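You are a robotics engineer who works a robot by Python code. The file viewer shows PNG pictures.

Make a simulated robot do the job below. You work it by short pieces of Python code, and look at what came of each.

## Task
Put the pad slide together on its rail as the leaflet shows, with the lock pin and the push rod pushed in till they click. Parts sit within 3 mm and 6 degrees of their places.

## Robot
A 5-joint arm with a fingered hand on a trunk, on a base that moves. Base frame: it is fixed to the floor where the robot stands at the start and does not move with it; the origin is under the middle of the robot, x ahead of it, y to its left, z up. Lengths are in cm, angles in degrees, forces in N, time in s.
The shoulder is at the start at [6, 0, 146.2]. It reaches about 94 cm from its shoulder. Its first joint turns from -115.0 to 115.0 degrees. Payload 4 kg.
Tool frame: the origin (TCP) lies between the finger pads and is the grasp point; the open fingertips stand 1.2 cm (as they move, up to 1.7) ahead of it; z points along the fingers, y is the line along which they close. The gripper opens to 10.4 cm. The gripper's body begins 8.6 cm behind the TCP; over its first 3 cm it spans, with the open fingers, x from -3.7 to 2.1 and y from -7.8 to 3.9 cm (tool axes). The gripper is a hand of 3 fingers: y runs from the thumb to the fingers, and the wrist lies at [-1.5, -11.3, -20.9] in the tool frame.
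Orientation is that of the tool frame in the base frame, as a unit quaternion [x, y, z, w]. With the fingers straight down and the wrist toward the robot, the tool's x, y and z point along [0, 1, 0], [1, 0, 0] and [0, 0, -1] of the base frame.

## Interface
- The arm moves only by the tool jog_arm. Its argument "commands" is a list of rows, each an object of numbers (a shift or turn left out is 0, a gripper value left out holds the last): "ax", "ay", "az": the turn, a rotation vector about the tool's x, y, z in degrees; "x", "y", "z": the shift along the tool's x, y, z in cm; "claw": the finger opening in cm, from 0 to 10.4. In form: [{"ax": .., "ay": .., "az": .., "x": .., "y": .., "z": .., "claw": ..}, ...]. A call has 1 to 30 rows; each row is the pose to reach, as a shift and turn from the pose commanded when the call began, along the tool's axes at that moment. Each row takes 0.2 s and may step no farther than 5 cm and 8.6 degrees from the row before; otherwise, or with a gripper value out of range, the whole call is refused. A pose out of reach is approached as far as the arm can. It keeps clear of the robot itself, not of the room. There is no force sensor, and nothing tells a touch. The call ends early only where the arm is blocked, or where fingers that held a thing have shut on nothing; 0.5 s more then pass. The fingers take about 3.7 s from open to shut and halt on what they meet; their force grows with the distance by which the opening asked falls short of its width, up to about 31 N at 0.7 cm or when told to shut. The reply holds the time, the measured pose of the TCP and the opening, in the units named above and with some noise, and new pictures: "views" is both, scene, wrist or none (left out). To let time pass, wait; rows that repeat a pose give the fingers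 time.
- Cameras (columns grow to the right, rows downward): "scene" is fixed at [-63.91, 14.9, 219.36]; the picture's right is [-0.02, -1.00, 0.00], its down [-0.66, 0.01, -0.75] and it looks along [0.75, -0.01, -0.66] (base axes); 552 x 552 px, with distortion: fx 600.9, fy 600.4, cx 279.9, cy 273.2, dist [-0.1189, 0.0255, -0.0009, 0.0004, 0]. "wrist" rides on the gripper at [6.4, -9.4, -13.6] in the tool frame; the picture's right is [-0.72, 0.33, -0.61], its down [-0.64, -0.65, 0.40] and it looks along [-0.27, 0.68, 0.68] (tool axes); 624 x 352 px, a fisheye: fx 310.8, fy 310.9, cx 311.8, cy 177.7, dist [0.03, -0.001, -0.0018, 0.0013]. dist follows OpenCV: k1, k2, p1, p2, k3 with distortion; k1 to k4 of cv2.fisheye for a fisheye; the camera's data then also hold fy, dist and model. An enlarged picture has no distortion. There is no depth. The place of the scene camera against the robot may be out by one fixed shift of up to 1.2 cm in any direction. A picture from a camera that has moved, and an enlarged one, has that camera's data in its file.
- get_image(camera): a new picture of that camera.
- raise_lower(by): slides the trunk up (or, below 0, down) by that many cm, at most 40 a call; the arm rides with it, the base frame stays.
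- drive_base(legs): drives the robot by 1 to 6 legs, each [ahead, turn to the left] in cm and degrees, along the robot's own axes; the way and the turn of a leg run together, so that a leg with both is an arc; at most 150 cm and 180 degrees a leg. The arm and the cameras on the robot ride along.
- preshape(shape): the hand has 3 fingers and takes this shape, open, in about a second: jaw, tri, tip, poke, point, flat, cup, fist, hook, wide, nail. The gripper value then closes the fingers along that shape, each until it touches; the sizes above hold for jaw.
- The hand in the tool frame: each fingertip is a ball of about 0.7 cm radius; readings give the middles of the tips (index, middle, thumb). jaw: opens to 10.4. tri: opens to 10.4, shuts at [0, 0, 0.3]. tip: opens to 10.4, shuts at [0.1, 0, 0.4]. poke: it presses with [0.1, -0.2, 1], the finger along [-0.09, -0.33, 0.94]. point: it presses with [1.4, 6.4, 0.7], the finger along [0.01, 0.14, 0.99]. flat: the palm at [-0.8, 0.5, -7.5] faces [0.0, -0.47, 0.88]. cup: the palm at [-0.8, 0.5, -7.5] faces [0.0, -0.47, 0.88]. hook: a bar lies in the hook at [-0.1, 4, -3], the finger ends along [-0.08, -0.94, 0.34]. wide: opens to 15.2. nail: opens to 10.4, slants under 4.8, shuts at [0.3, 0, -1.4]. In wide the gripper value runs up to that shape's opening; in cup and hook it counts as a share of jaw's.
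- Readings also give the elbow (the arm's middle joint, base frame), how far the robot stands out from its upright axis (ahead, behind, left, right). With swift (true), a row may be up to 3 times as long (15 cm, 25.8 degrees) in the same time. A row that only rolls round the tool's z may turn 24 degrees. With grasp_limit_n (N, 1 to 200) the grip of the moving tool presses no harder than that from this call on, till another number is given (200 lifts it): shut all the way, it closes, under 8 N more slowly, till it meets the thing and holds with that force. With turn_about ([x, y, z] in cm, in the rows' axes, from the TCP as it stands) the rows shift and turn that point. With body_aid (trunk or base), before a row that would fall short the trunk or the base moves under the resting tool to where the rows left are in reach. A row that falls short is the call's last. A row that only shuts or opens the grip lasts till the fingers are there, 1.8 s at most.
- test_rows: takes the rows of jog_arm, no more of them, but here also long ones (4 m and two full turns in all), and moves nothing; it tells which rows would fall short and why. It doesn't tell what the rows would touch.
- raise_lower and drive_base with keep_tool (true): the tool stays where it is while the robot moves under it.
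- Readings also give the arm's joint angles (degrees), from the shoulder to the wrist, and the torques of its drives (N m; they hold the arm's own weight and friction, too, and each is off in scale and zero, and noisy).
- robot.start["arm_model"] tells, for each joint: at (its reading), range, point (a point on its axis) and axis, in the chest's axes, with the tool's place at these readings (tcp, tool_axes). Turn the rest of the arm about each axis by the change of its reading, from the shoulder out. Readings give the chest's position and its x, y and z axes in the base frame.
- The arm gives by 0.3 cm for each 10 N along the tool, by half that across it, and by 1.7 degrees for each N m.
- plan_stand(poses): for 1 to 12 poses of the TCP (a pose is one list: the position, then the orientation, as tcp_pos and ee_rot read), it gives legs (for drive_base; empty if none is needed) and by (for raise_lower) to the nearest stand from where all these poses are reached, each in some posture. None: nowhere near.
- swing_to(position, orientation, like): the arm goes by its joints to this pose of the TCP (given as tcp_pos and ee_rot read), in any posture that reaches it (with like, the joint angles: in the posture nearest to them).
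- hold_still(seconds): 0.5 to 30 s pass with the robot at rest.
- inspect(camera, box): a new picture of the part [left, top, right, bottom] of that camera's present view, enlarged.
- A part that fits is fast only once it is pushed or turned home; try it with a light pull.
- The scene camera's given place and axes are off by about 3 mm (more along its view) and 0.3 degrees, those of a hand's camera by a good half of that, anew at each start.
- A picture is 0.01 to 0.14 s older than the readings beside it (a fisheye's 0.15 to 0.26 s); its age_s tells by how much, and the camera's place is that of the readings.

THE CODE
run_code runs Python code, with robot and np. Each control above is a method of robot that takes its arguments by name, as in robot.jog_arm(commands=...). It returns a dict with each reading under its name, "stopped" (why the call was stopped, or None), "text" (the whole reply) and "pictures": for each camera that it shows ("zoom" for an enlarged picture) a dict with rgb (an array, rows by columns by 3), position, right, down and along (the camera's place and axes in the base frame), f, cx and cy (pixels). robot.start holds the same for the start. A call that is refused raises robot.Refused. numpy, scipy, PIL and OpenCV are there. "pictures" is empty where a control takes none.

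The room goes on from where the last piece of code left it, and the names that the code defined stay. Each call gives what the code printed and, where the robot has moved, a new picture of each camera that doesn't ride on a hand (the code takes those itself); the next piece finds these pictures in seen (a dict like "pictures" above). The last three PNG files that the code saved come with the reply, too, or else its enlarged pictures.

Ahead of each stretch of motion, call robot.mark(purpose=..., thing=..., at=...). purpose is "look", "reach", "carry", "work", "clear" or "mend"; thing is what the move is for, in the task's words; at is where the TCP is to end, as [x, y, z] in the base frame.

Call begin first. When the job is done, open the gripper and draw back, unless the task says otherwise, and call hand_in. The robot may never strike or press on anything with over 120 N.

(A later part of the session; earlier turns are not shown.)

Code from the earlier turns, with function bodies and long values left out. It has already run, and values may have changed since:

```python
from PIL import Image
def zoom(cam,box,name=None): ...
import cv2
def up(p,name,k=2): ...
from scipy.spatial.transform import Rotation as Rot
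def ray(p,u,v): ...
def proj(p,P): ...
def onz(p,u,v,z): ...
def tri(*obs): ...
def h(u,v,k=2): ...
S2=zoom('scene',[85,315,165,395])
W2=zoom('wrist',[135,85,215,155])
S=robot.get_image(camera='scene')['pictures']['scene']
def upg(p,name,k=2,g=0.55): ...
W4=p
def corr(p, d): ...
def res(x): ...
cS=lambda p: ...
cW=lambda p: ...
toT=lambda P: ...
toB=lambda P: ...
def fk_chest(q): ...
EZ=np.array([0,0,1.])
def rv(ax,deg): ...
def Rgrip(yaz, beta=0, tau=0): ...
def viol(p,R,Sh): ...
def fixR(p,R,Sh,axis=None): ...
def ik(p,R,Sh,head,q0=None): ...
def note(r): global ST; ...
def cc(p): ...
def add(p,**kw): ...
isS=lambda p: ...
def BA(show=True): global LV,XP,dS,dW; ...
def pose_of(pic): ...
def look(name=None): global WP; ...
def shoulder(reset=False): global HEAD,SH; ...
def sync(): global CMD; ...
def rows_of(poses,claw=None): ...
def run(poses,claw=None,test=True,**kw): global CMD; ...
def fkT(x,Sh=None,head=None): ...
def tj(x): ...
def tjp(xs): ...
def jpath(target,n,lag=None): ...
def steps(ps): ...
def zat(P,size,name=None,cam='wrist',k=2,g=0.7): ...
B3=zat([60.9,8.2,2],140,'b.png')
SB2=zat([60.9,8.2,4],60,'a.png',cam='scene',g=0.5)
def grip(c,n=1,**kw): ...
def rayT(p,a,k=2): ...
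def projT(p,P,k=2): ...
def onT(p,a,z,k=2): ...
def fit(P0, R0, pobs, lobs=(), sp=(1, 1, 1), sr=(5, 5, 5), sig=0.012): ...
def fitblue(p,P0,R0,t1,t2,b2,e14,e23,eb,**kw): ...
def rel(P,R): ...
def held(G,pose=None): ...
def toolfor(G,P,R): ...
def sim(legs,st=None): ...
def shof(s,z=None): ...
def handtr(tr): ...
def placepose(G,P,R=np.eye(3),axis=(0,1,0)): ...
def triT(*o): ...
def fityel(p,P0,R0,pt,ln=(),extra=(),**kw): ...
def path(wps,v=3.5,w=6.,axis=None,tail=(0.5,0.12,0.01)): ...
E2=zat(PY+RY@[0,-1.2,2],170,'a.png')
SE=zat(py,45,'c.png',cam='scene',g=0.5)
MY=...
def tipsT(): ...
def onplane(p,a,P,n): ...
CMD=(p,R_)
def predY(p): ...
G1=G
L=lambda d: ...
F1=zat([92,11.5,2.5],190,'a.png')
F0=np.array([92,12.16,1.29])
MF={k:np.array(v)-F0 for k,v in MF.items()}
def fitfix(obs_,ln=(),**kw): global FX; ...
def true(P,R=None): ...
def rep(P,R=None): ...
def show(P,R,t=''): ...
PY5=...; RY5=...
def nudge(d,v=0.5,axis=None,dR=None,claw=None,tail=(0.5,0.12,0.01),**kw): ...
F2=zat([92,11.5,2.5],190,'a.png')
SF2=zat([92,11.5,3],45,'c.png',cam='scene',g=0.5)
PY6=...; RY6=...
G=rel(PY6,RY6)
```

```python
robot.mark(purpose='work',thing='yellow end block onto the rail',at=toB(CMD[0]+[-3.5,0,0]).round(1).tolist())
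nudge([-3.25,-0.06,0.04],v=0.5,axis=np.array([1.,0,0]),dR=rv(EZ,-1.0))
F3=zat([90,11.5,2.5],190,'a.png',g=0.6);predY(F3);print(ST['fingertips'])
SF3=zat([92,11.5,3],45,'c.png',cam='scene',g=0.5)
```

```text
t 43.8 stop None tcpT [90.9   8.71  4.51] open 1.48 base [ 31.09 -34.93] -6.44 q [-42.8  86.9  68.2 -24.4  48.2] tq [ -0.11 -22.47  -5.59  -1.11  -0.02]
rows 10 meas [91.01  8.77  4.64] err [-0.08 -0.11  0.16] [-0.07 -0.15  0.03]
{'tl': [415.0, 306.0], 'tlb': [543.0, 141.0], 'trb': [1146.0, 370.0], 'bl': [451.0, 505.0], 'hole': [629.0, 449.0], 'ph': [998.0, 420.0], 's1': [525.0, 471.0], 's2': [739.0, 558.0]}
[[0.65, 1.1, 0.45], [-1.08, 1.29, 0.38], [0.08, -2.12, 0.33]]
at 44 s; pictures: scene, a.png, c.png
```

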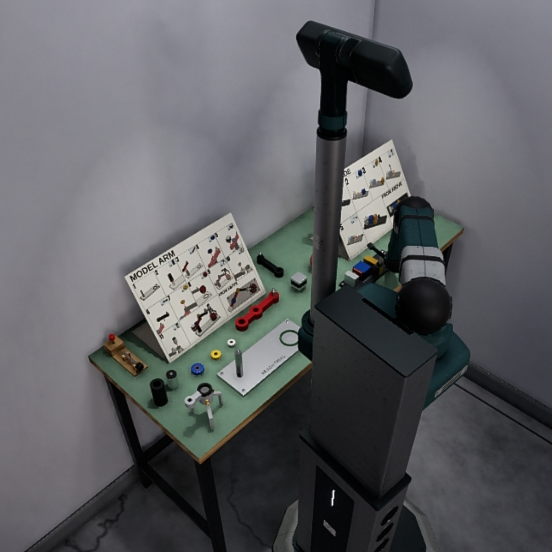

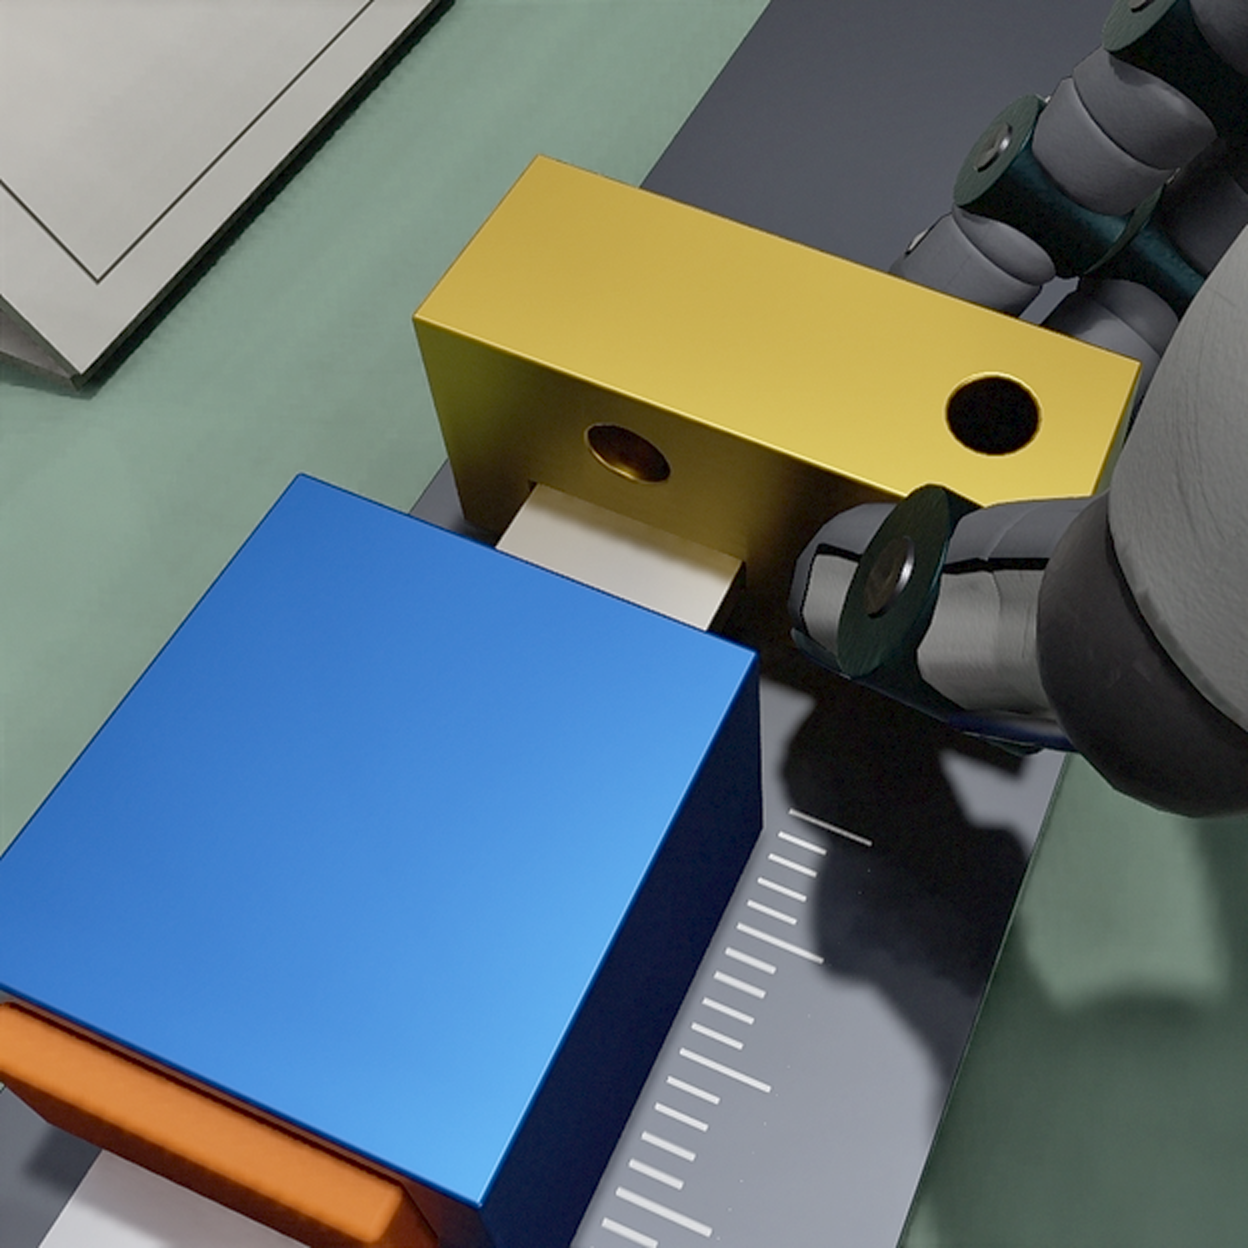

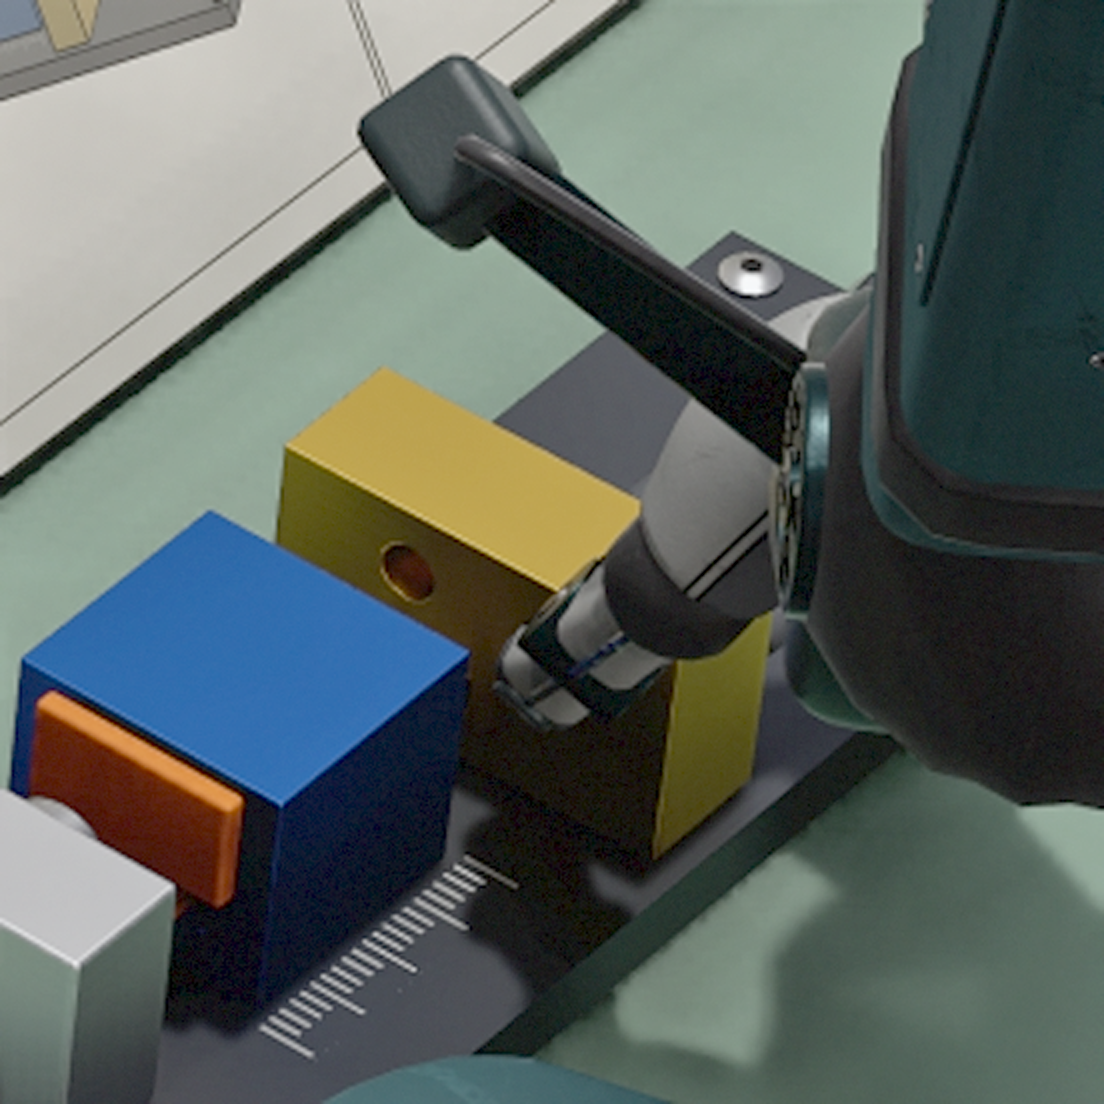

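```python
for k in (0,5,10,15,20):
    MF['o%d'%k]=np.array([82.72+k*0.2405,8.745,1.3])-F0;MF['i%d'%k]=np.array([82.72+k*0.2405,9.64,1.3])-F0
fitfix([(F3,'o20',(871,844)),(F3,'i20',(790,811)),(F3,'o15',(822,961)),(F3,'i15',(738,926)),(F3,'o10',(769,1089)),(F3,'i10',(681,1052)),(F3,'o5',(711,1232)),(F3,'i5',(617,1192))],
 [(F3,(496,546),'railB','railB0'),(F3,(537,486),'railB','railB0'),(F3,(40,1246),'railB','railB0'),(F3,(706,629),'railF','railF0'),(F3,(741,563),'railF','railF0'),(F3,(408,514),'pBL','pBR'),(F3,(640,187),'pBL','pBR'),(F3,(770,1),'pBL','pBR'),(F3,(897,1246),'pFL','pFR'),(F3,(1066,754),'pFL','pFR')])
PY7,RY7=fityel(F3,*held(G),dict(tl=(412,317),tlb=(539,153),trb=(1142,364),hole=(627,453),ph=(993,415),s1=(529,482),s2=(746,562)),[((905,497),'tl','tr')])
P_,R_=true(PY7,RY7);show(P_,R_,'yellow true');print('pin hole top',P_+R_@MY['ph'],'bottom',P_+R_@[0,-3.38,0])
print('blue corners',[true(onplane(F3,a,rep([90,12,5.16]),FX[1][:,2])) for a in [(300,472),(759,651),(481,1207),(412,317),(539,153),(1142,364),(993,415)]],true(onplane(F3,(762,827),rep([90,12,1.29]),FX[1][:,2])))
print([onT(SF3,a,z) for a,z in [((286,445),5.16),((383,365),5.16),((653,862),1.29),((751,781),1.29)]])
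```

```text
fit [92.56 12.03  1.56] rpy [-0.53  0.44  0.04] maxres 2.7 sd [0.01 0.01 0.03 0.2  0.26 0.11]
 offset [ 0.56 -0.13  0.27]
fit [90.94 12.12  1.54] rpy [0.83 0.04 0.42] maxres 2.0 sd [0.02 0.02 0.03 0.33 0.28 0.24]
yellow true [90.38 12.24  1.26] [ 1.36 -0.41  0.38]
pin hole top [90.38  8.77  5.05] bottom [90.4   8.86  1.18]
blue corners [array([87.27, 14.35,  5.16]), array([87.25,  9.78,  5.16]), array([82.9 ,  9.77,  5.16]), array([89.15, 14.43,  5.16]), array([91.55, 14.45,  5.16]), array([91.46,  7.57,  5.16]), array([90.3 ,  8.75,  5.16])] [87.27  9.84  1.29]
[array([89.19, 14.47,  5.16]), array([91.55, 14.52,  5.16]), array([89.27,  7.62,  1.29]), array([91.62,  7.61,  1.29])]
at 44 s; pictures: none, as the robot has not moved
```

```python
nudge([-0.28,0,-0.08],v=0.5,axis=np.array([1.,0,0]),tail=(0.3,0.01))
F4=zat([90,11.5,2.5],190,'a.png',g=0.6);print(ST['fingertips'])
SF4=zat([92,11.5,3],45,'c.png',cam='scene',g=0.5)
```

```text
t 44.4 stop None tcpT [90.82  8.72  4.52] open 1.48 base [ 31.09 -34.93] -6.44 q [-42.9  86.9  68.5 -24.8  48.3] tq [ -1.54 -21.95  -5.61  -1.03   0.04]
rows 3 meas [90.75  8.75  4.58] err [-0.06 -0.13  0.17] [-0.14 -0.21  0.  ]
[[0.65, 1.1, 0.45], [-1.08, 1.29, 0.38], [0.08, -2.12, 0.33]]
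at 44 s; pictures: scene, a.png, c.png
```

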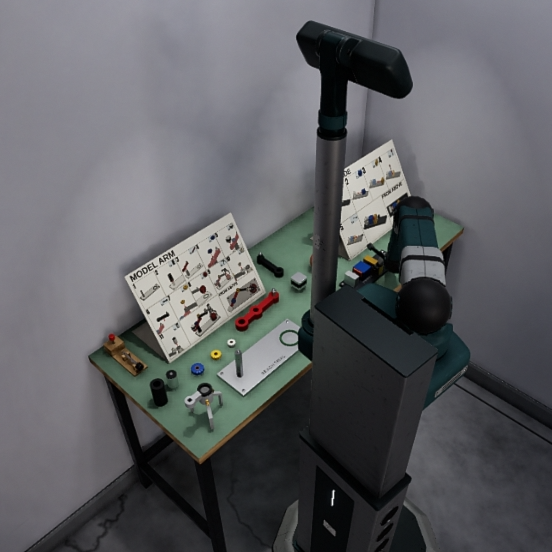

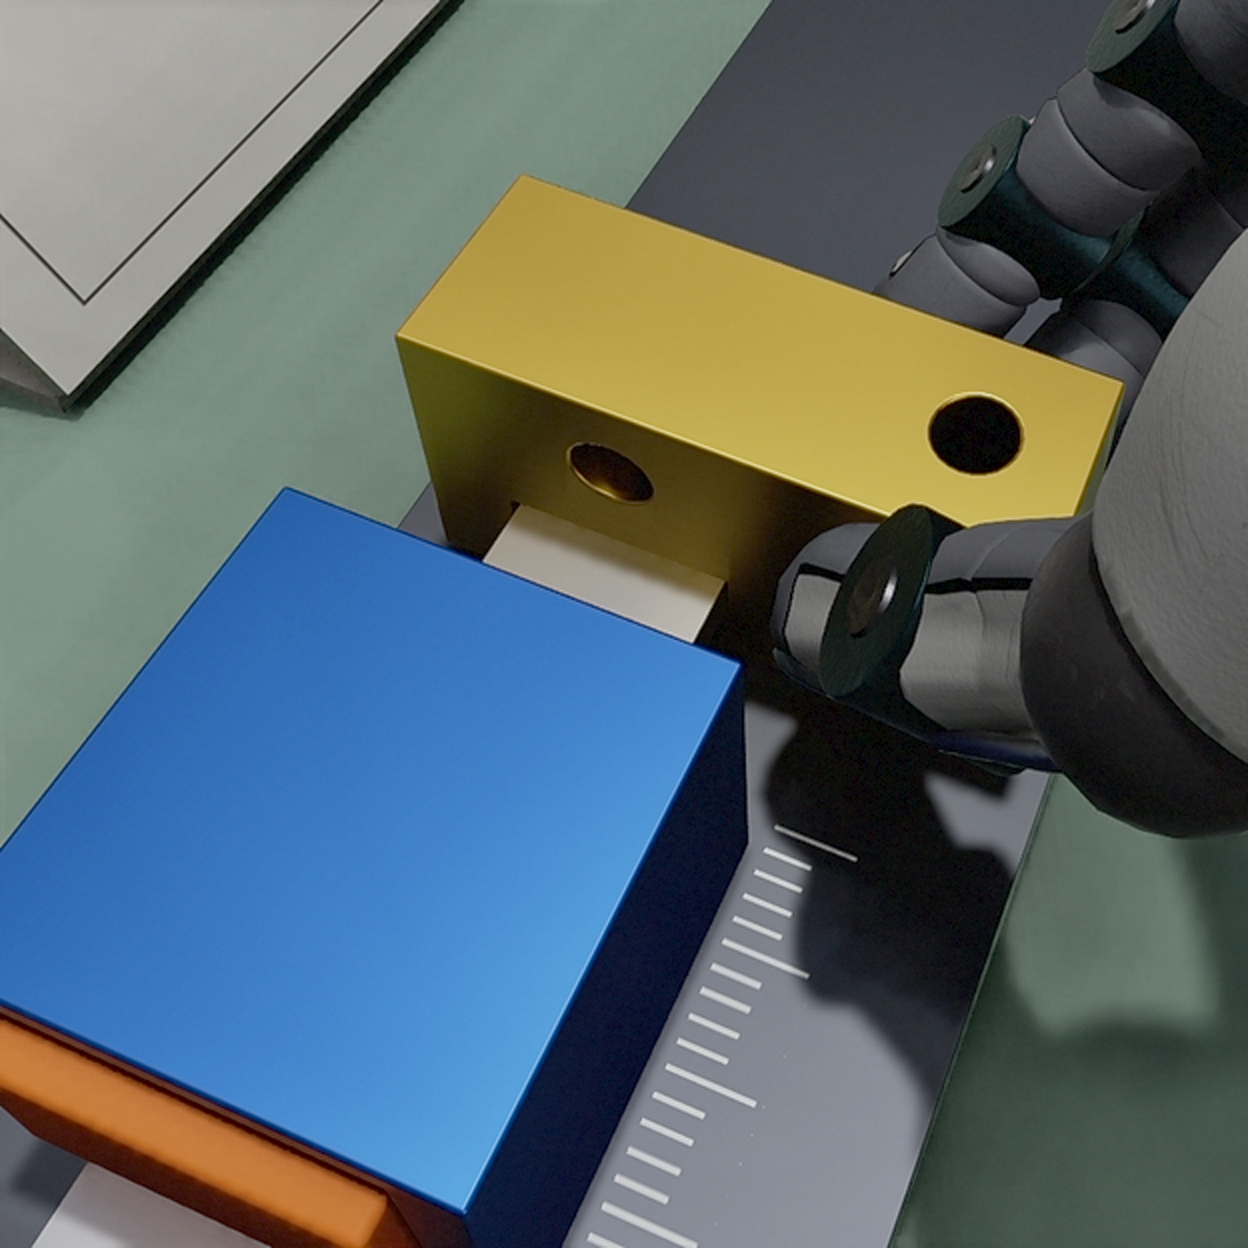

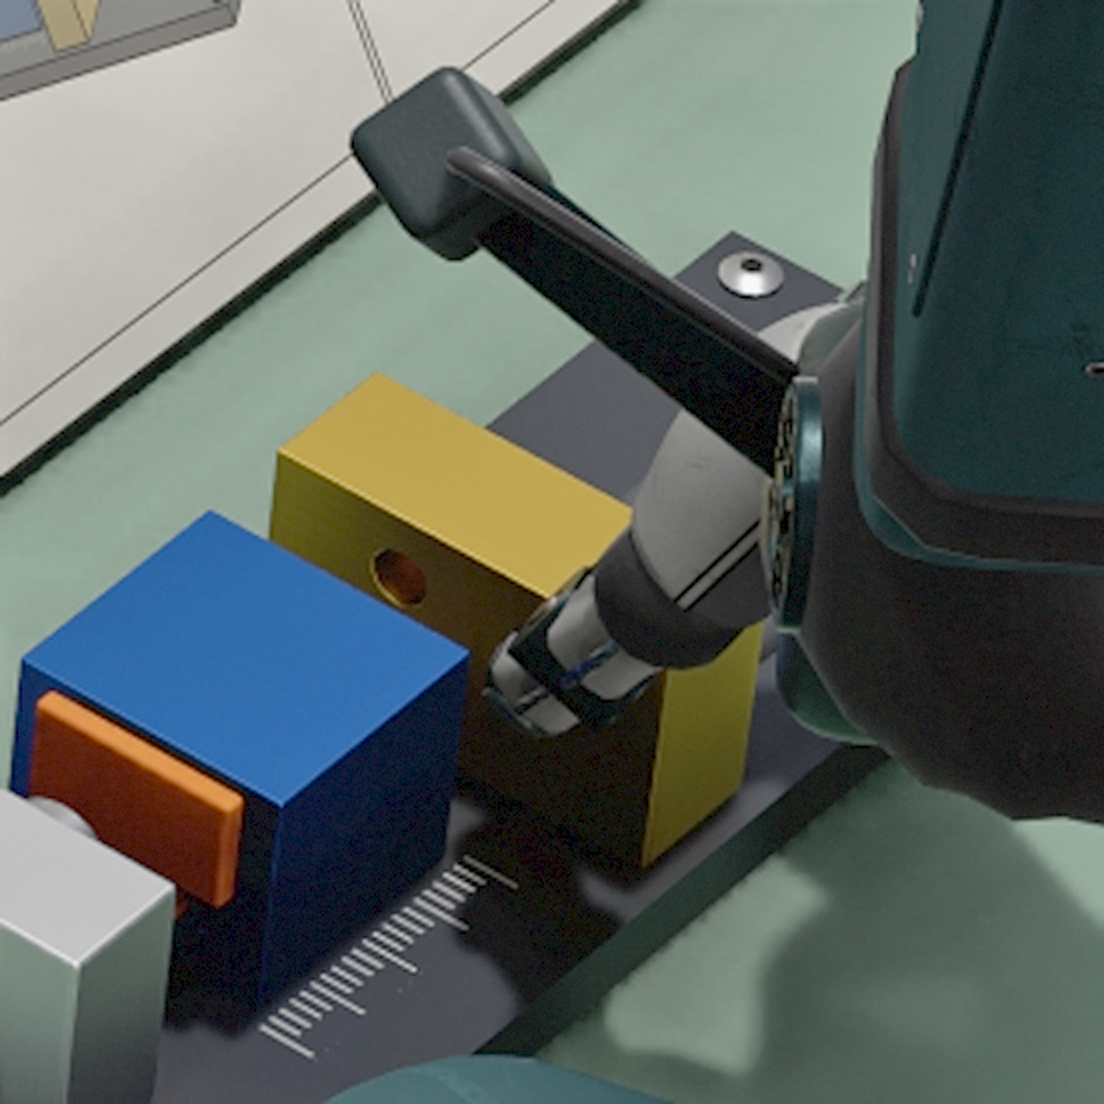

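```python
print([onT(SF4,a,z) for a,z in [((277,452),5.16),((375,372),5.16),((643,868),1.29),((742,789),1.29)]])
def overlay(p,segs,name,k=2,g=0.55,ptsP=(),col=(255,0,255)):
    im=(255*(p['rgb']/255.)**g).astype(np.uint8);im=cv2.resize(im,None,fx=k,fy=k,interpolation=cv2.INTER_CUBIC)
    for A,B in segs:
        a,b=projT(p,[A,B],k);cv2.line(im,tuple(np.round(a*16).astype(int)),tuple(np.round(b*16).astype(int)),col,1,cv2.LINE_AA,4)
    for A in ptsP:
        a=projT(p,[A],k)[0];cv2.circle(im,tuple(np.round(a*16).astype(int)),40,(0,255,255),1,cv2.LINE_AA,4)
    Image.fromarray(im).save(name)
def ysegs(P,R=np.eye(3)): return [(P+R@MY[a],P+R@MY[b]) for a,b in [('tl','tlb'),('tl','tr'),('tlb','trb'),('tr','trb'),('tr','br'),('trb','brb'),('br','brb'),('tl','bl'),('bl','br')]]
SF5=zat([89.5,11,3],34,cam='scene')
overlay(SF5,ysegs(np.array([90.11,12.15,1.29])),'a.png')
```

```text
[array([88.98, 14.47,  5.16]), array([91.35, 14.51,  5.16]), array([89.07,  7.65,  1.29]), array([91.39,  7.6 ,  1.29])]
at 44 s; pictures: a.png
```

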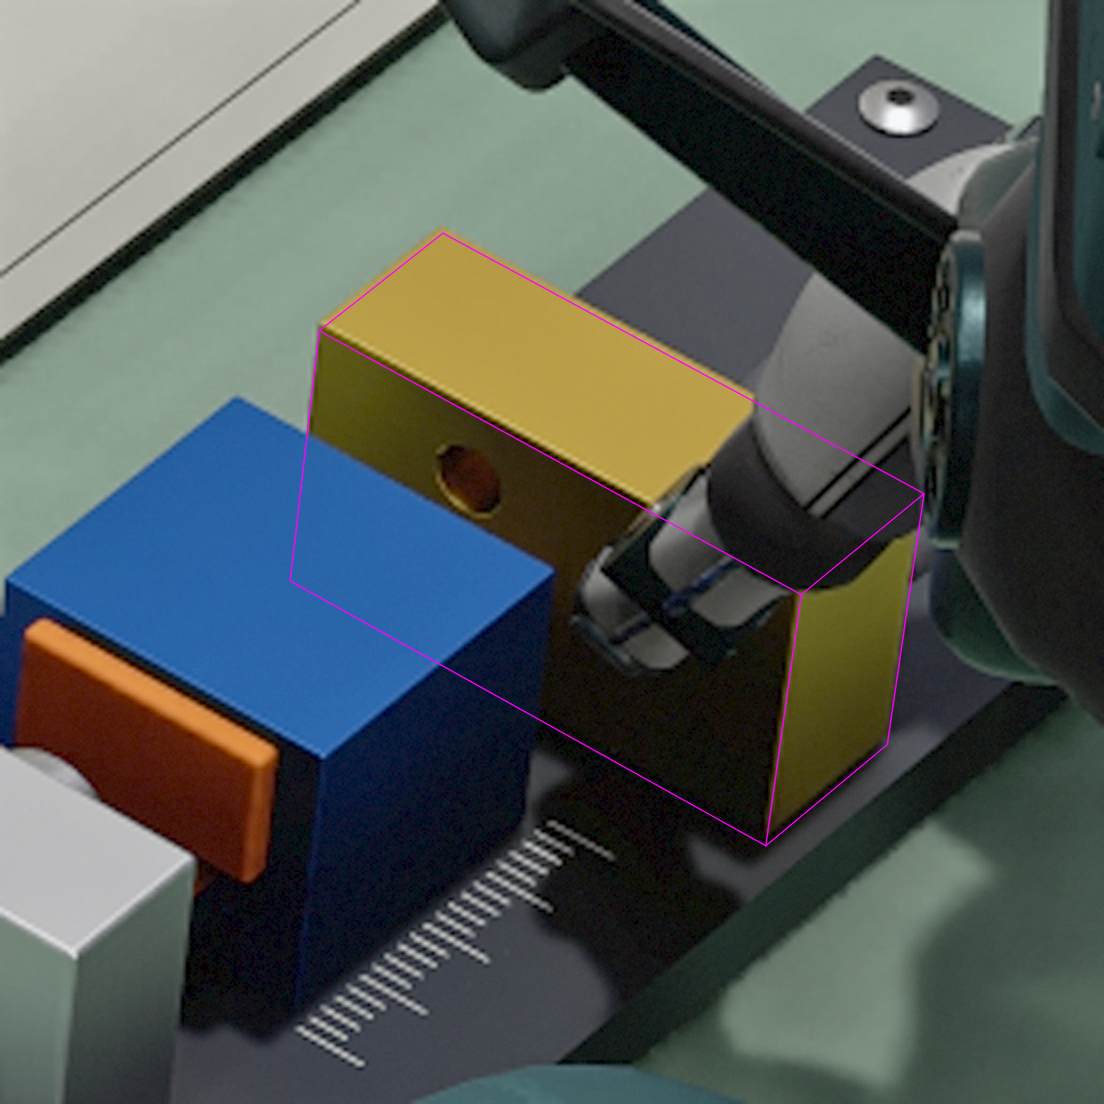

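```python
robot.mark(purpose='clear',thing='yellow end block of the pad slide',at=toB(CMD[0]+[0,-2,5]).round(1).tolist())
grip(3.7)
F5=zat([90,11.5,2.5],190,'b.png',g=0.6)
SF6=zat([89.5,11,3],34,cam='scene')
overlay(SF6,ysegs(np.array([90.11,12.15,1.29])),'a.png')
```

```text
t 45.7 stop None tcpT [90.85  8.73  4.24] open 3.84 base [ 31.09 -34.93] -6.44 q [-43.   87.1  68.3 -24.8  48.4] tq [ -0.09 -21.34  -5.19  -0.9   -0.09]
[90.73  8.94  4.37] [[0.65, 2.44, 0.38], [-1.13, 2.66, 0.42], [-0.04, -2.84, 0.26]]
at 46 s; pictures: scene, b.png, a.png
```

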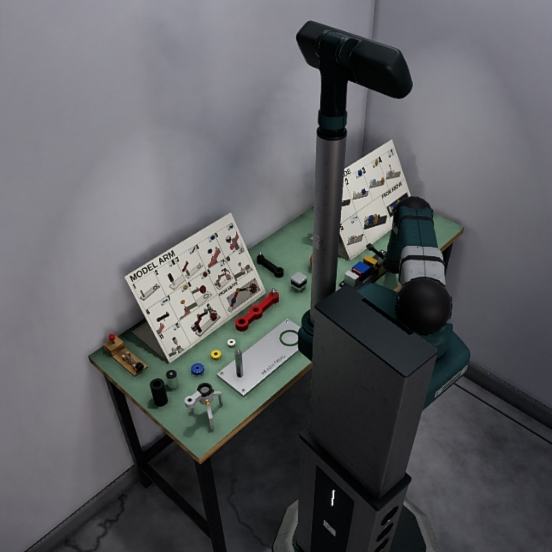

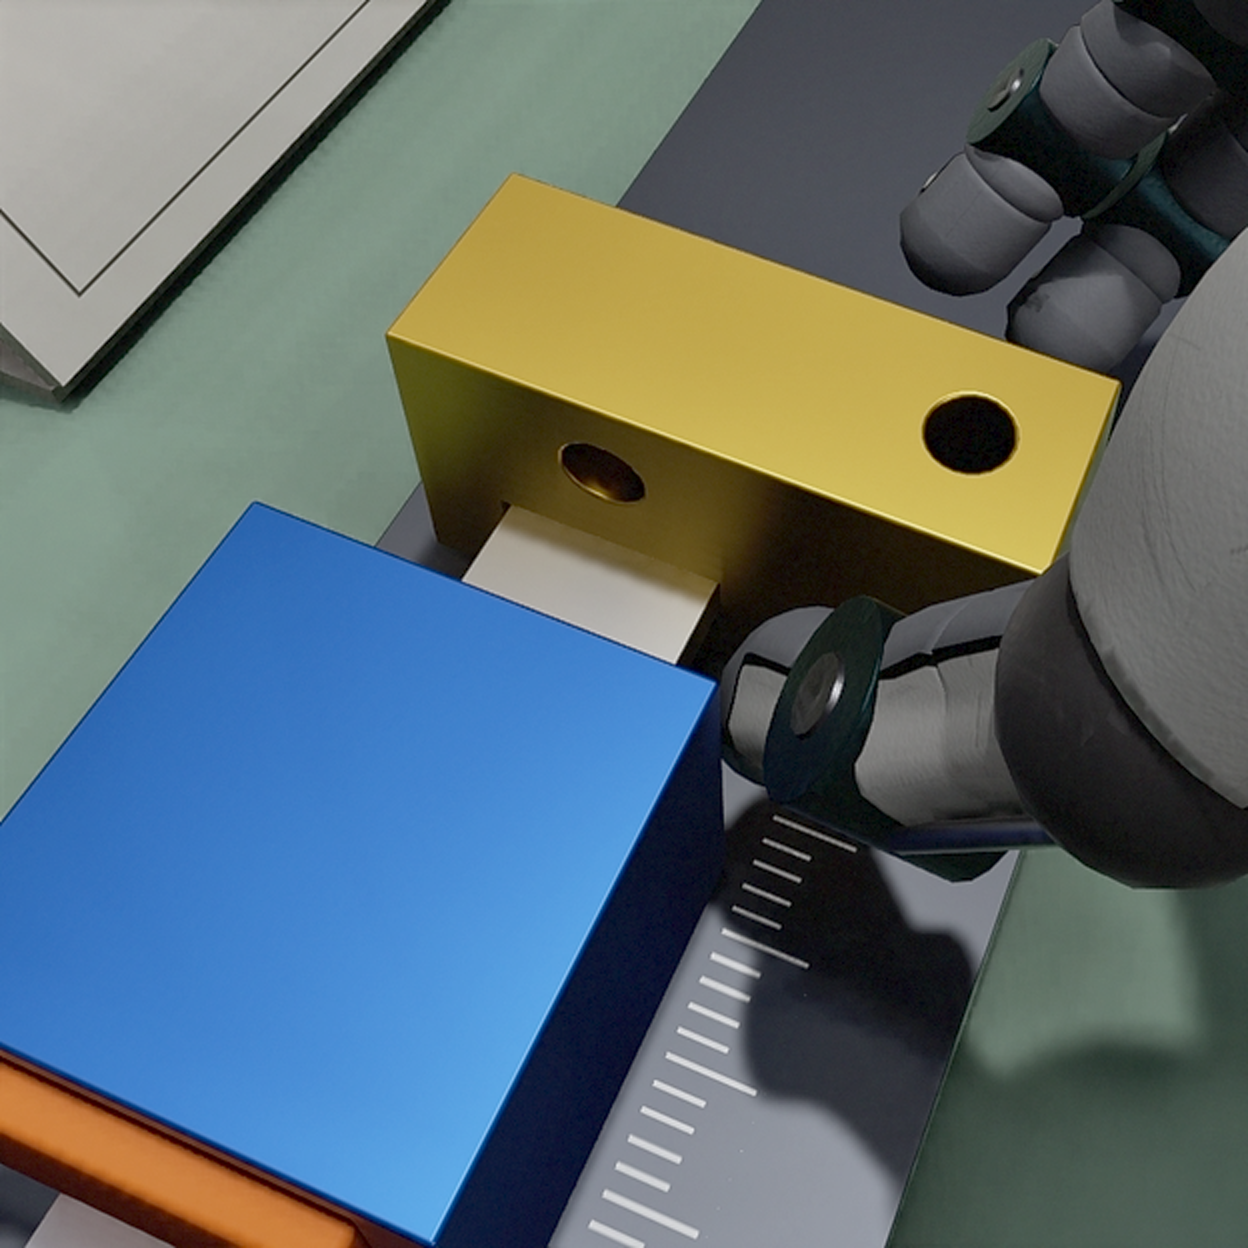

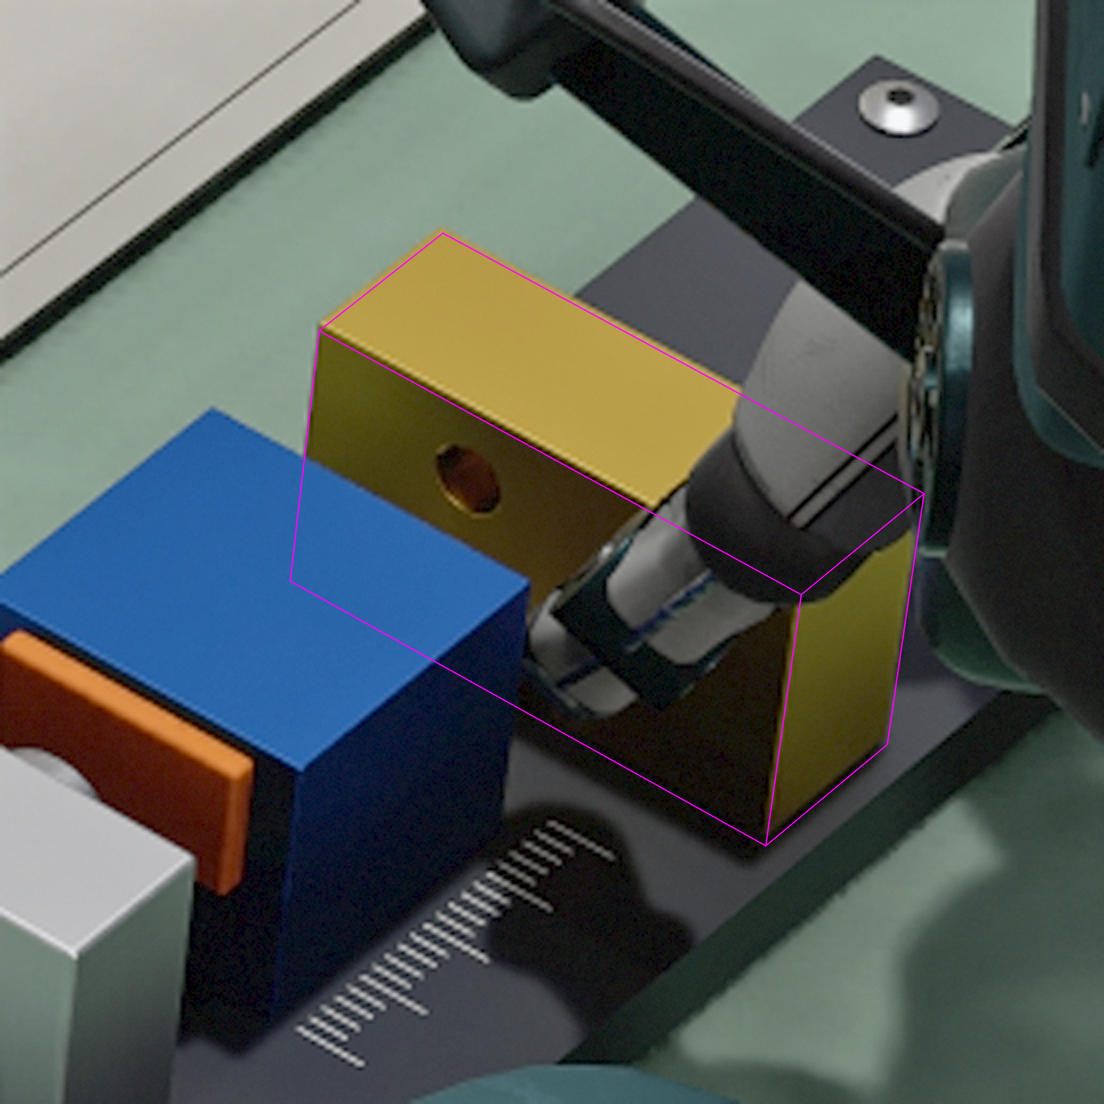

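```python
def setrail(z):
    for n in ('railB','railF','railB0','railF0'): MF[n][2]=z-1.29
for zr in (2.72,2.8,2.87):
    setrail(zr);print(zr)
    fitfix([(F1,'hole',(880,901)),(F1,'screwBR',(866,29)),(F1,'sc20o',(759,1178)),(F1,'railB',(567,523)),(F1,'railF',(767,614))],
     [(F1,(310,903),'railB','railB0'),(F1,(544,1019),'railF','railF0'),(F1,(205,850),'pBL','pBR'),(F1,(551,380),'pBL','pBR'),(F1,(826,2),'pBL','pBR'),(F1,(917,1246),'pFL','pFR'),(F1,(1131,673),'pFL','pFR')])
    fitfix([(F5,'o20',(856,850)),(F5,'i20',(774,817)),(F5,'o15',(808,966)),(F5,'i15',(722,931)),(F5,'o10',(756,1093)),(F5,'i10',(666,1055)),(F5,'o5',(698,1235)),(F5,'i5',(604,1194))],
     [(F5,(462,580),'railB','railB0'),(F5,(511,506),'railB','railB0'),(F5,(26,1246),'railB','railB0'),(F5,(676,662),'railF','railF0'),(F5,(717,585),'railF','railF0'),(F5,(374,545),'pBL','pBR'),(F5,(617,206),'pBL','pBR'),(F5,(761,1),'pBL','pBR'),(F5,(886,1246),'pFL','pFR'),(F5,(1023,852),'pFL','pFR')])
    PY8,RY8=fityel(F5,PY7,RY7,dict(tl=(385,334),tlb=(513,171),trb=(1122,382),tr=(1040,574),hole=(602,473),ph=(971,433),bl=(436,540)))
    P_,R_=true(PY8,RY8);show(P_,R_,'yellow true');print('pin hole top',P_+R_@MY['ph'],'bottom',P_+R_@[0,-3.38,0])
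    print([true(onplane(F5,a,rep([90,12,5.25]),FX[1][:,2])) for a in [(385,334),(513,171),(1122,382),(1040,574),(971,433),(254,500),(718,682)]])
```

```text
2.72
fit [92.44 12.06  1.39] rpy [-0.66  0.47 -0.01] maxres 2.6 sd [0.01 0.01 0.02 0.19 0.12 0.05]
 offset [ 0.44 -0.1   0.1 ]
fit [92.53 12.08  1.45] rpy [-0.6   0.62 -0.04] maxres 2.3 sd [0.01 0.01 0.03 0.2  0.27 0.11]
 offset [ 0.53 -0.08  0.16]
fit [90.75 12.18  1.37] rpy [ 0.17  0.21 -0.15] maxres 3.9 sd [0.02 0.02 0.03 0.21 0.23 0.17]
yellow true [90.21 12.26  1.2 ] [ 0.78 -0.4  -0.11]
pin hole top [90.18  8.82  5.02] bottom [90.21  8.88  1.15]
[array([88.89, 14.39,  5.25]), array([91.26, 14.4 ,  5.25]), array([91.19,  7.57,  5.25]), array([88.85,  7.66,  5.25]), array([90.03,  8.75,  5.25]), array([86.88, 14.38,  5.25]), array([86.85,  9.86,  5.25])]
2.8
fit [92.44 12.06  1.35] rpy [-0.37  0.3  -0.  ] maxres 1.7 sd [0.01 0.01 0.02 0.19 0.12 0.05]
 offset [ 0.44 -0.1   0.06]
fit [92.56 12.08  1.41] rpy [-0.22  0.37 -0.1 ] maxres 2.6 sd [0.01 0.01 0.03 0.2  0.27 0.11]
 offset [ 0.56 -0.08  0.12]
fit [90.75 12.18  1.37] rpy [ 0.17  0.21 -0.15] maxres 3.9 sd [0.02 0.02 0.03 0.21 0.23 0.17]
yellow true [90.19 12.25  1.24] [ 0.39 -0.16 -0.05]
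pin hole top [90.17  8.84  5.09] bottom [90.18  8.87  1.22]
[array([88.9 , 14.43,  5.25]), array([91.27, 14.44,  5.25]), array([91.24,  7.6 ,  5.25]), array([88.89,  7.69,  5.25]), array([90.07,  8.78,  5.25]), array([86.88, 14.43,  5.25]), array([86.87,  9.89,  5.25])]
2.87
fit [92.45 12.07  1.31] rpy [-0.13  0.14  0.  ] maxres 1.4 sd [0.01 0.01 0.02 0.18 0.12 0.05]
 offset [ 0.45 -0.09  0.02]
fit [92.58 12.08  1.38] rpy [ 0.13  0.18 -0.15] maxres 2.9 sd [0.01 0.01 0.03 0.19 0.27 0.11]
 offset [ 0.58 -0.08  0.09]
fit [90.75 12.18  1.37] rpy [ 0.17  0.21 -0.15] maxres 3.9 sd [0.02 0.02 0.03 0.21 0.23 0.17]
yellow true [90.17 12.25  1.28] [ 0.04  0.03 -0.01]
pin hole top [90.17  8.86  5.15] bottom [90.17  8.87  1.28]
[array([88.91, 14.47,  5.25]), array([91.27, 14.47,  5.25]), array([91.28,  7.63,  5.25]), array([88.93,  7.71,  5.25]), array([90.11,  8.81,  5.25]), array([86.89, 14.46,  5.25]), array([86.9 ,  9.93,  5.25])]
at 46 s; pictures: none, as the robot has not moved
```

```python
setrail(2.86)
print('shadow on wall',triT((S2,(318,200)),(W2,(925,398))),triT((S2,(385,262)),(W2,(950,520))))
print('pin',triT((S2,(372,291)),(W2,(845,360))),'holder hole',triT((S2,(399,386)),(W2,(752,503))))
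# skirting from the start pictures
print([onT(W4,a,-78,k=1) for a in [(0,142),(198,195)]],[onT(W4,a,-70,k=1) for a in [(0,84),(232,165)]])
pE,RE=pose_of(E2);pE=pE-[0.45,0.05,0]
for n,a in [('PIP',(571,190)),('DIP',(481,321)),('thumbIP',(611,628)),('MCP',(752,62))]:
    for xx in (1.3,1.8):
        print(n,RE.T@(onplane(SE,a,pE+RE[:,0]*xx,RE[:,0])-pE),end=' ')
    print()
o,d=rayT(E2,(1003,95));o2,d2=rayT(SE,(481,321));o=o-[0.45,0.05,0]
t=np.linalg.lstsq(np.stack([d,-d2],1),o2-o,rcond=None)[0];print('DIP',RE.T@(o+t[0]*d-pE))
pE,RE=pose_of(B3)
for n,a in [('PIP',(354,329)),('DIP',(343,429)),('thumbIP',(651,746)),('MCP',(425,190))]:
    print(n,[RE.T@(onplane(SB2,a,pE+RE[:,0]*xx,RE[:,0])-pE) for xx in (1.3,1.8)])
```

```text
shadow on wall (array([ 8.43, 51.85,  5.46]), array([0.02, 0.02])) (array([ 9.53, 50.93,  3.82]), array([0.48, 0.48]))
pin (array([ 7.11, 47.41,  6.8 ]), array([0., 0.])) holder hole (array([ 7.16, 47.47,  3.58]), array([0.05, 0.05]))
[array([-45.85,  50.78, -78.  ]), array([-23.22,  52.18, -78.  ])] [array([-49.55,  54.  , -70.  ]), array([-21.48,  53.86, -70.  ])]
PIP [ 1.3   5.58 -2.87] PIP [ 1.8   4.75 -3.3 ] 
DIP [ 1.3   4.78 -0.6 ] DIP [ 1.8   3.96 -1.04] 
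thumbIP [ 1.3  -3.98 -1.86] thumbIP [ 1.8  -4.76 -2.29] 
MCP [ 1.3   4.4  -6.82] MCP [ 1.8   3.58 -7.23] 
DIP [ 1.68  4.23 -0.92]
PIP [array([ 1.3 ,  5.79, -2.72]), array([ 1.8 ,  5.09, -3.47])]
DIP [array([ 1.3,  5.6, -0.5]), array([ 1.8 ,  4.91, -1.26])]
thumbIP [array([ 1.3 , -4.79, -2.13]), array([ 1.8 , -5.43, -2.88])]
MCP [array([ 1.3 ,  4.42, -7.11]), array([ 1.8 ,  3.73, -7.83])]
at 46 s; pictures: none, as the robot has not moved
```

```python
p0,Rc=CMD
az=HEAD+54
pc=np.array([SH[0]+49*np.cos(np.radians(az)),SH[1]+49*np.sin(np.radians(az)),14.])
Rcar,_=fixR(pc,Rgrip(az-22,17),SH,EZ)
robot.mark(purpose='clear',thing='yellow end block of the pad slide',at=toB(pc).round(1).tolist())
run(path([(p0+[0,-1.0,1.3],Rc),(p0+[-0.3,-2.0,3.6],Rc),(p0+[-4,-3.5,6.5],Rc),(pc,Rcar)],v=3,w=5,tail=(0.5,0.1)))
SF7=zat([89.5,11,3],34,cam='scene')
overlay(SF7,ysegs(np.array([90.11,12.16,1.39])),'a.png')
for px in [(0,551),(100,551),(200,551),(0,500)]: print(onT(S,px,-78,k=1))
legs=[[-27,14],[-42,-60],[-25,0],[0,36]]
tr=sim(legs);print(tr[9::10],shof(tr[-1]));print(handtr(tr)[9::10]);print('leg clearance',np.min(np.linalg.norm(tr[:,:2]-[2,2],axis=1)),np.min(np.linalg.norm(tr[:,:2]-[6.5,2],axis=1)))
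print([onT(W4,a,-78,k=1) for a in [(45,620),(88,621)]],onT(W4,(238,250),-3,k=1))
```

```text
t 48.4 stop None tcpT [70.02  0.58 14.1 ] open 3.78 base [ 31.09 -34.93] -6.44 q [-50.7  56.5 121.6 -38.4  27. ] tq [  0.45 -16.41  -2.44  -0.85  -0.1 ]
rows 11 meas [70.09  0.73 14.05] err [-0.13  0.05  0.05] [ 0.15  0.05 -0.11]
[-53.09  64.96 -78.  ]
[-26.06  38.17 -78.  ]
[ -0.2  11.6 -78. ]
[-42.46  83.79 -78.  ]
[[ 17.62 -34.24   0.56]
 [  4.16 -35.19   7.56]
 [-16.43 -32.5  -22.44]
 [-32.91 -19.88 -52.44]
 [-40.53  -9.97 -52.44]
 [-48.15  -0.06 -52.44]
 [-48.15  -0.06 -34.44]
 [-48.15  -0.06 -16.44]] [-42.4   -1.76  53.32]
[[ 51.98   5.91]
 [ 33.37   8.84]
 [ 30.88  -8.97]
 [ 19.82 -23.16]
 [ 12.2  -13.25]
 [  4.58  -3.34]
 [  3.02  13.12]
 [ -3.56  28.28]]
leg clearance 37.184670434382944 36.73633580296408
[array([  1.6,   2.6, -78. ]), array([  5.  ,   2.54, -78.  ])] [ 2.39  0.2  -3.  ]
at 48 s; pictures: scene, a.png
```

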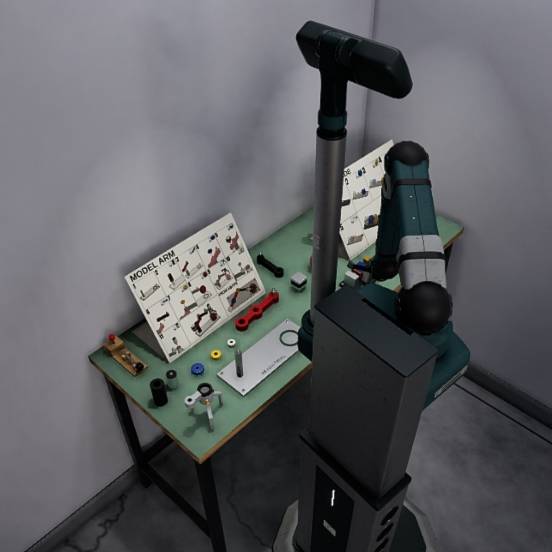

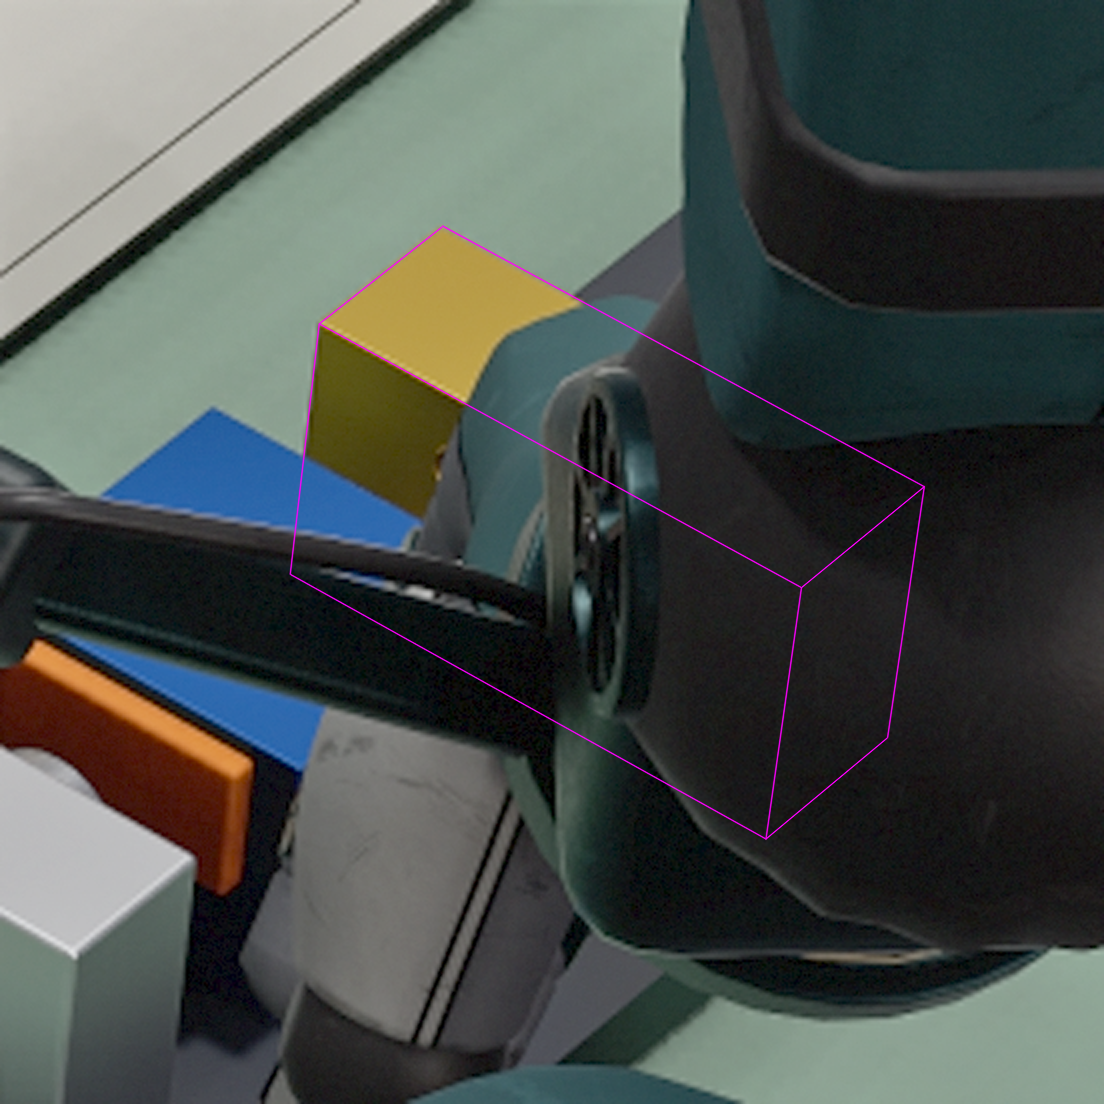

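```python
legs=[[-27,18],[-44,-67],[-26,0],[0,39]]
tr=sim(legs);print(tr[9::10],shof(tr[-1]));print(handtr(tr)[9::10]);cl=min(np.min(np.linalg.norm(tr[:,:2]-[1.6,2.5],axis=1)),np.min(np.linalg.norm(tr[:,:2]-[5.5,2.5],axis=1)));print(cl)
PIN=np.array([7.12,47.42,6.8])
assert cl>38
robot.mark(purpose='reach',thing='lock pin',at=toB(PIN).round(1).tolist())
note(robot.drive_base(legs=legs));sync();print(CMD[0],SH,viol(*CMD,SH))
upg(WP,'b.png',2,.7)
H1=zat([7.2,43,3],130,'a.png')
```

```text
[[ 17.61 -34.47   2.56]
 [  4.23 -36.13  11.56]
 [-17.37 -34.17 -21.94]
 [-34.3  -20.61 -55.44]
 [-41.68  -9.9  -55.44]
 [-49.05   0.8  -55.44]
 [-49.05   0.8  -35.94]
 [-49.05   0.8  -16.44]] [-43.3   -0.89  53.32]
[[ 50.55   6.85]
 [ 30.3    9.83]
 [ 29.73 -10.23]
 [ 18.19 -26.64]
 [ 10.82 -15.94]
 [  3.44  -5.23]
 [  2.45  12.64]
 [ -4.46  29.15]]
37.92158818809677
Traceback (most recent call last):
  File "code54", line 5, in <module>
    assert cl>38
           ^^^^^
AssertionError
at 48 s; pictures: none, as the robot has not moved
```

```python
legs=[[-30,19],[-44,-72],[-25,0],[0,43]]
tr=sim(legs);print(tr[-1],shof(tr[-1]));cl=min(np.min(np.linalg.norm(tr[:,:2]-[1.6,2.5],axis=1)),np.min(np.linalg.norm(tr[:,:2]-[5.5,2.5],axis=1)));print(cl)
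assert cl>38
robot.mark(purpose='reach',thing='lock pin',at=toB(PIN).round(1).tolist())
note(robot.drive_base(legs=legs));sync();print(CMD[0],SH,viol(*CMD,SH))
upg(WP,'b.png',2,.7)
H1=zat([7.2,43,3],130,'a.png')
```

```text
[-49.21   1.38 -16.44] [-43.46  -0.32  53.32]
37.790051906207474
Traceback (most recent call last):
  File "code55", line 4, in <module>
    assert cl>38
           ^^^^^
AssertionError
at 48 s; pictures: none, as the robot has not moved
```

```python
legs=[[-12,20],[-14,0],[-50,-72],[-25,0],[0,42]]
tr=sim(legs);print(tr[-1],shof(tr[-1]));cl=min(np.min(np.linalg.norm(tr[:,:2]-[1.6,2.5],axis=1)),np.min(np.linalg.norm(tr[:,:2]-[5.5,2.5],axis=1)));print(cl);print(handtr(tr)[9::10])
if cl>38:
    robot.mark(purpose='reach',thing='lock pin',at=toB(PIN).round(1).tolist())
    note(robot.drive_base(legs=legs));sync();print(CMD[0],SH,viol(*CMD,SH))
    upg(WP,'b.png',2,.7)
    H1=zat([7.2,43,3],130,'a.png')
```

```text
[-50.76   0.21 -16.44] [-45.    -1.49  53.32]
40.31149597077344
[[ 57.31   7.11]
 [ 43.62  11.18]
 [ 36.82   9.54]
 [ 30.01   7.89]
 [ 28.36 -13.52]
 [ 14.43 -29.87]
 [  7.89 -19.22]
 [  1.35  -8.57]
 [  1.03  10.69]
 [ -6.16  28.55]]
t 57.5 stop None tcpT [-5.87 28.62 14.06] open 3.78 base [-49.88   0.29] -16.04 q [-50.5  56.5 121.7 -38.4  26.9] tq [ -0.67 -16.34  -1.95  -0.76   0.01]
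[-5.94 28.77 14.24] [-44.16  -1.36  53.33] -0.2807164834008555
at 58 s; pictures: scene, b.png, a.png
```

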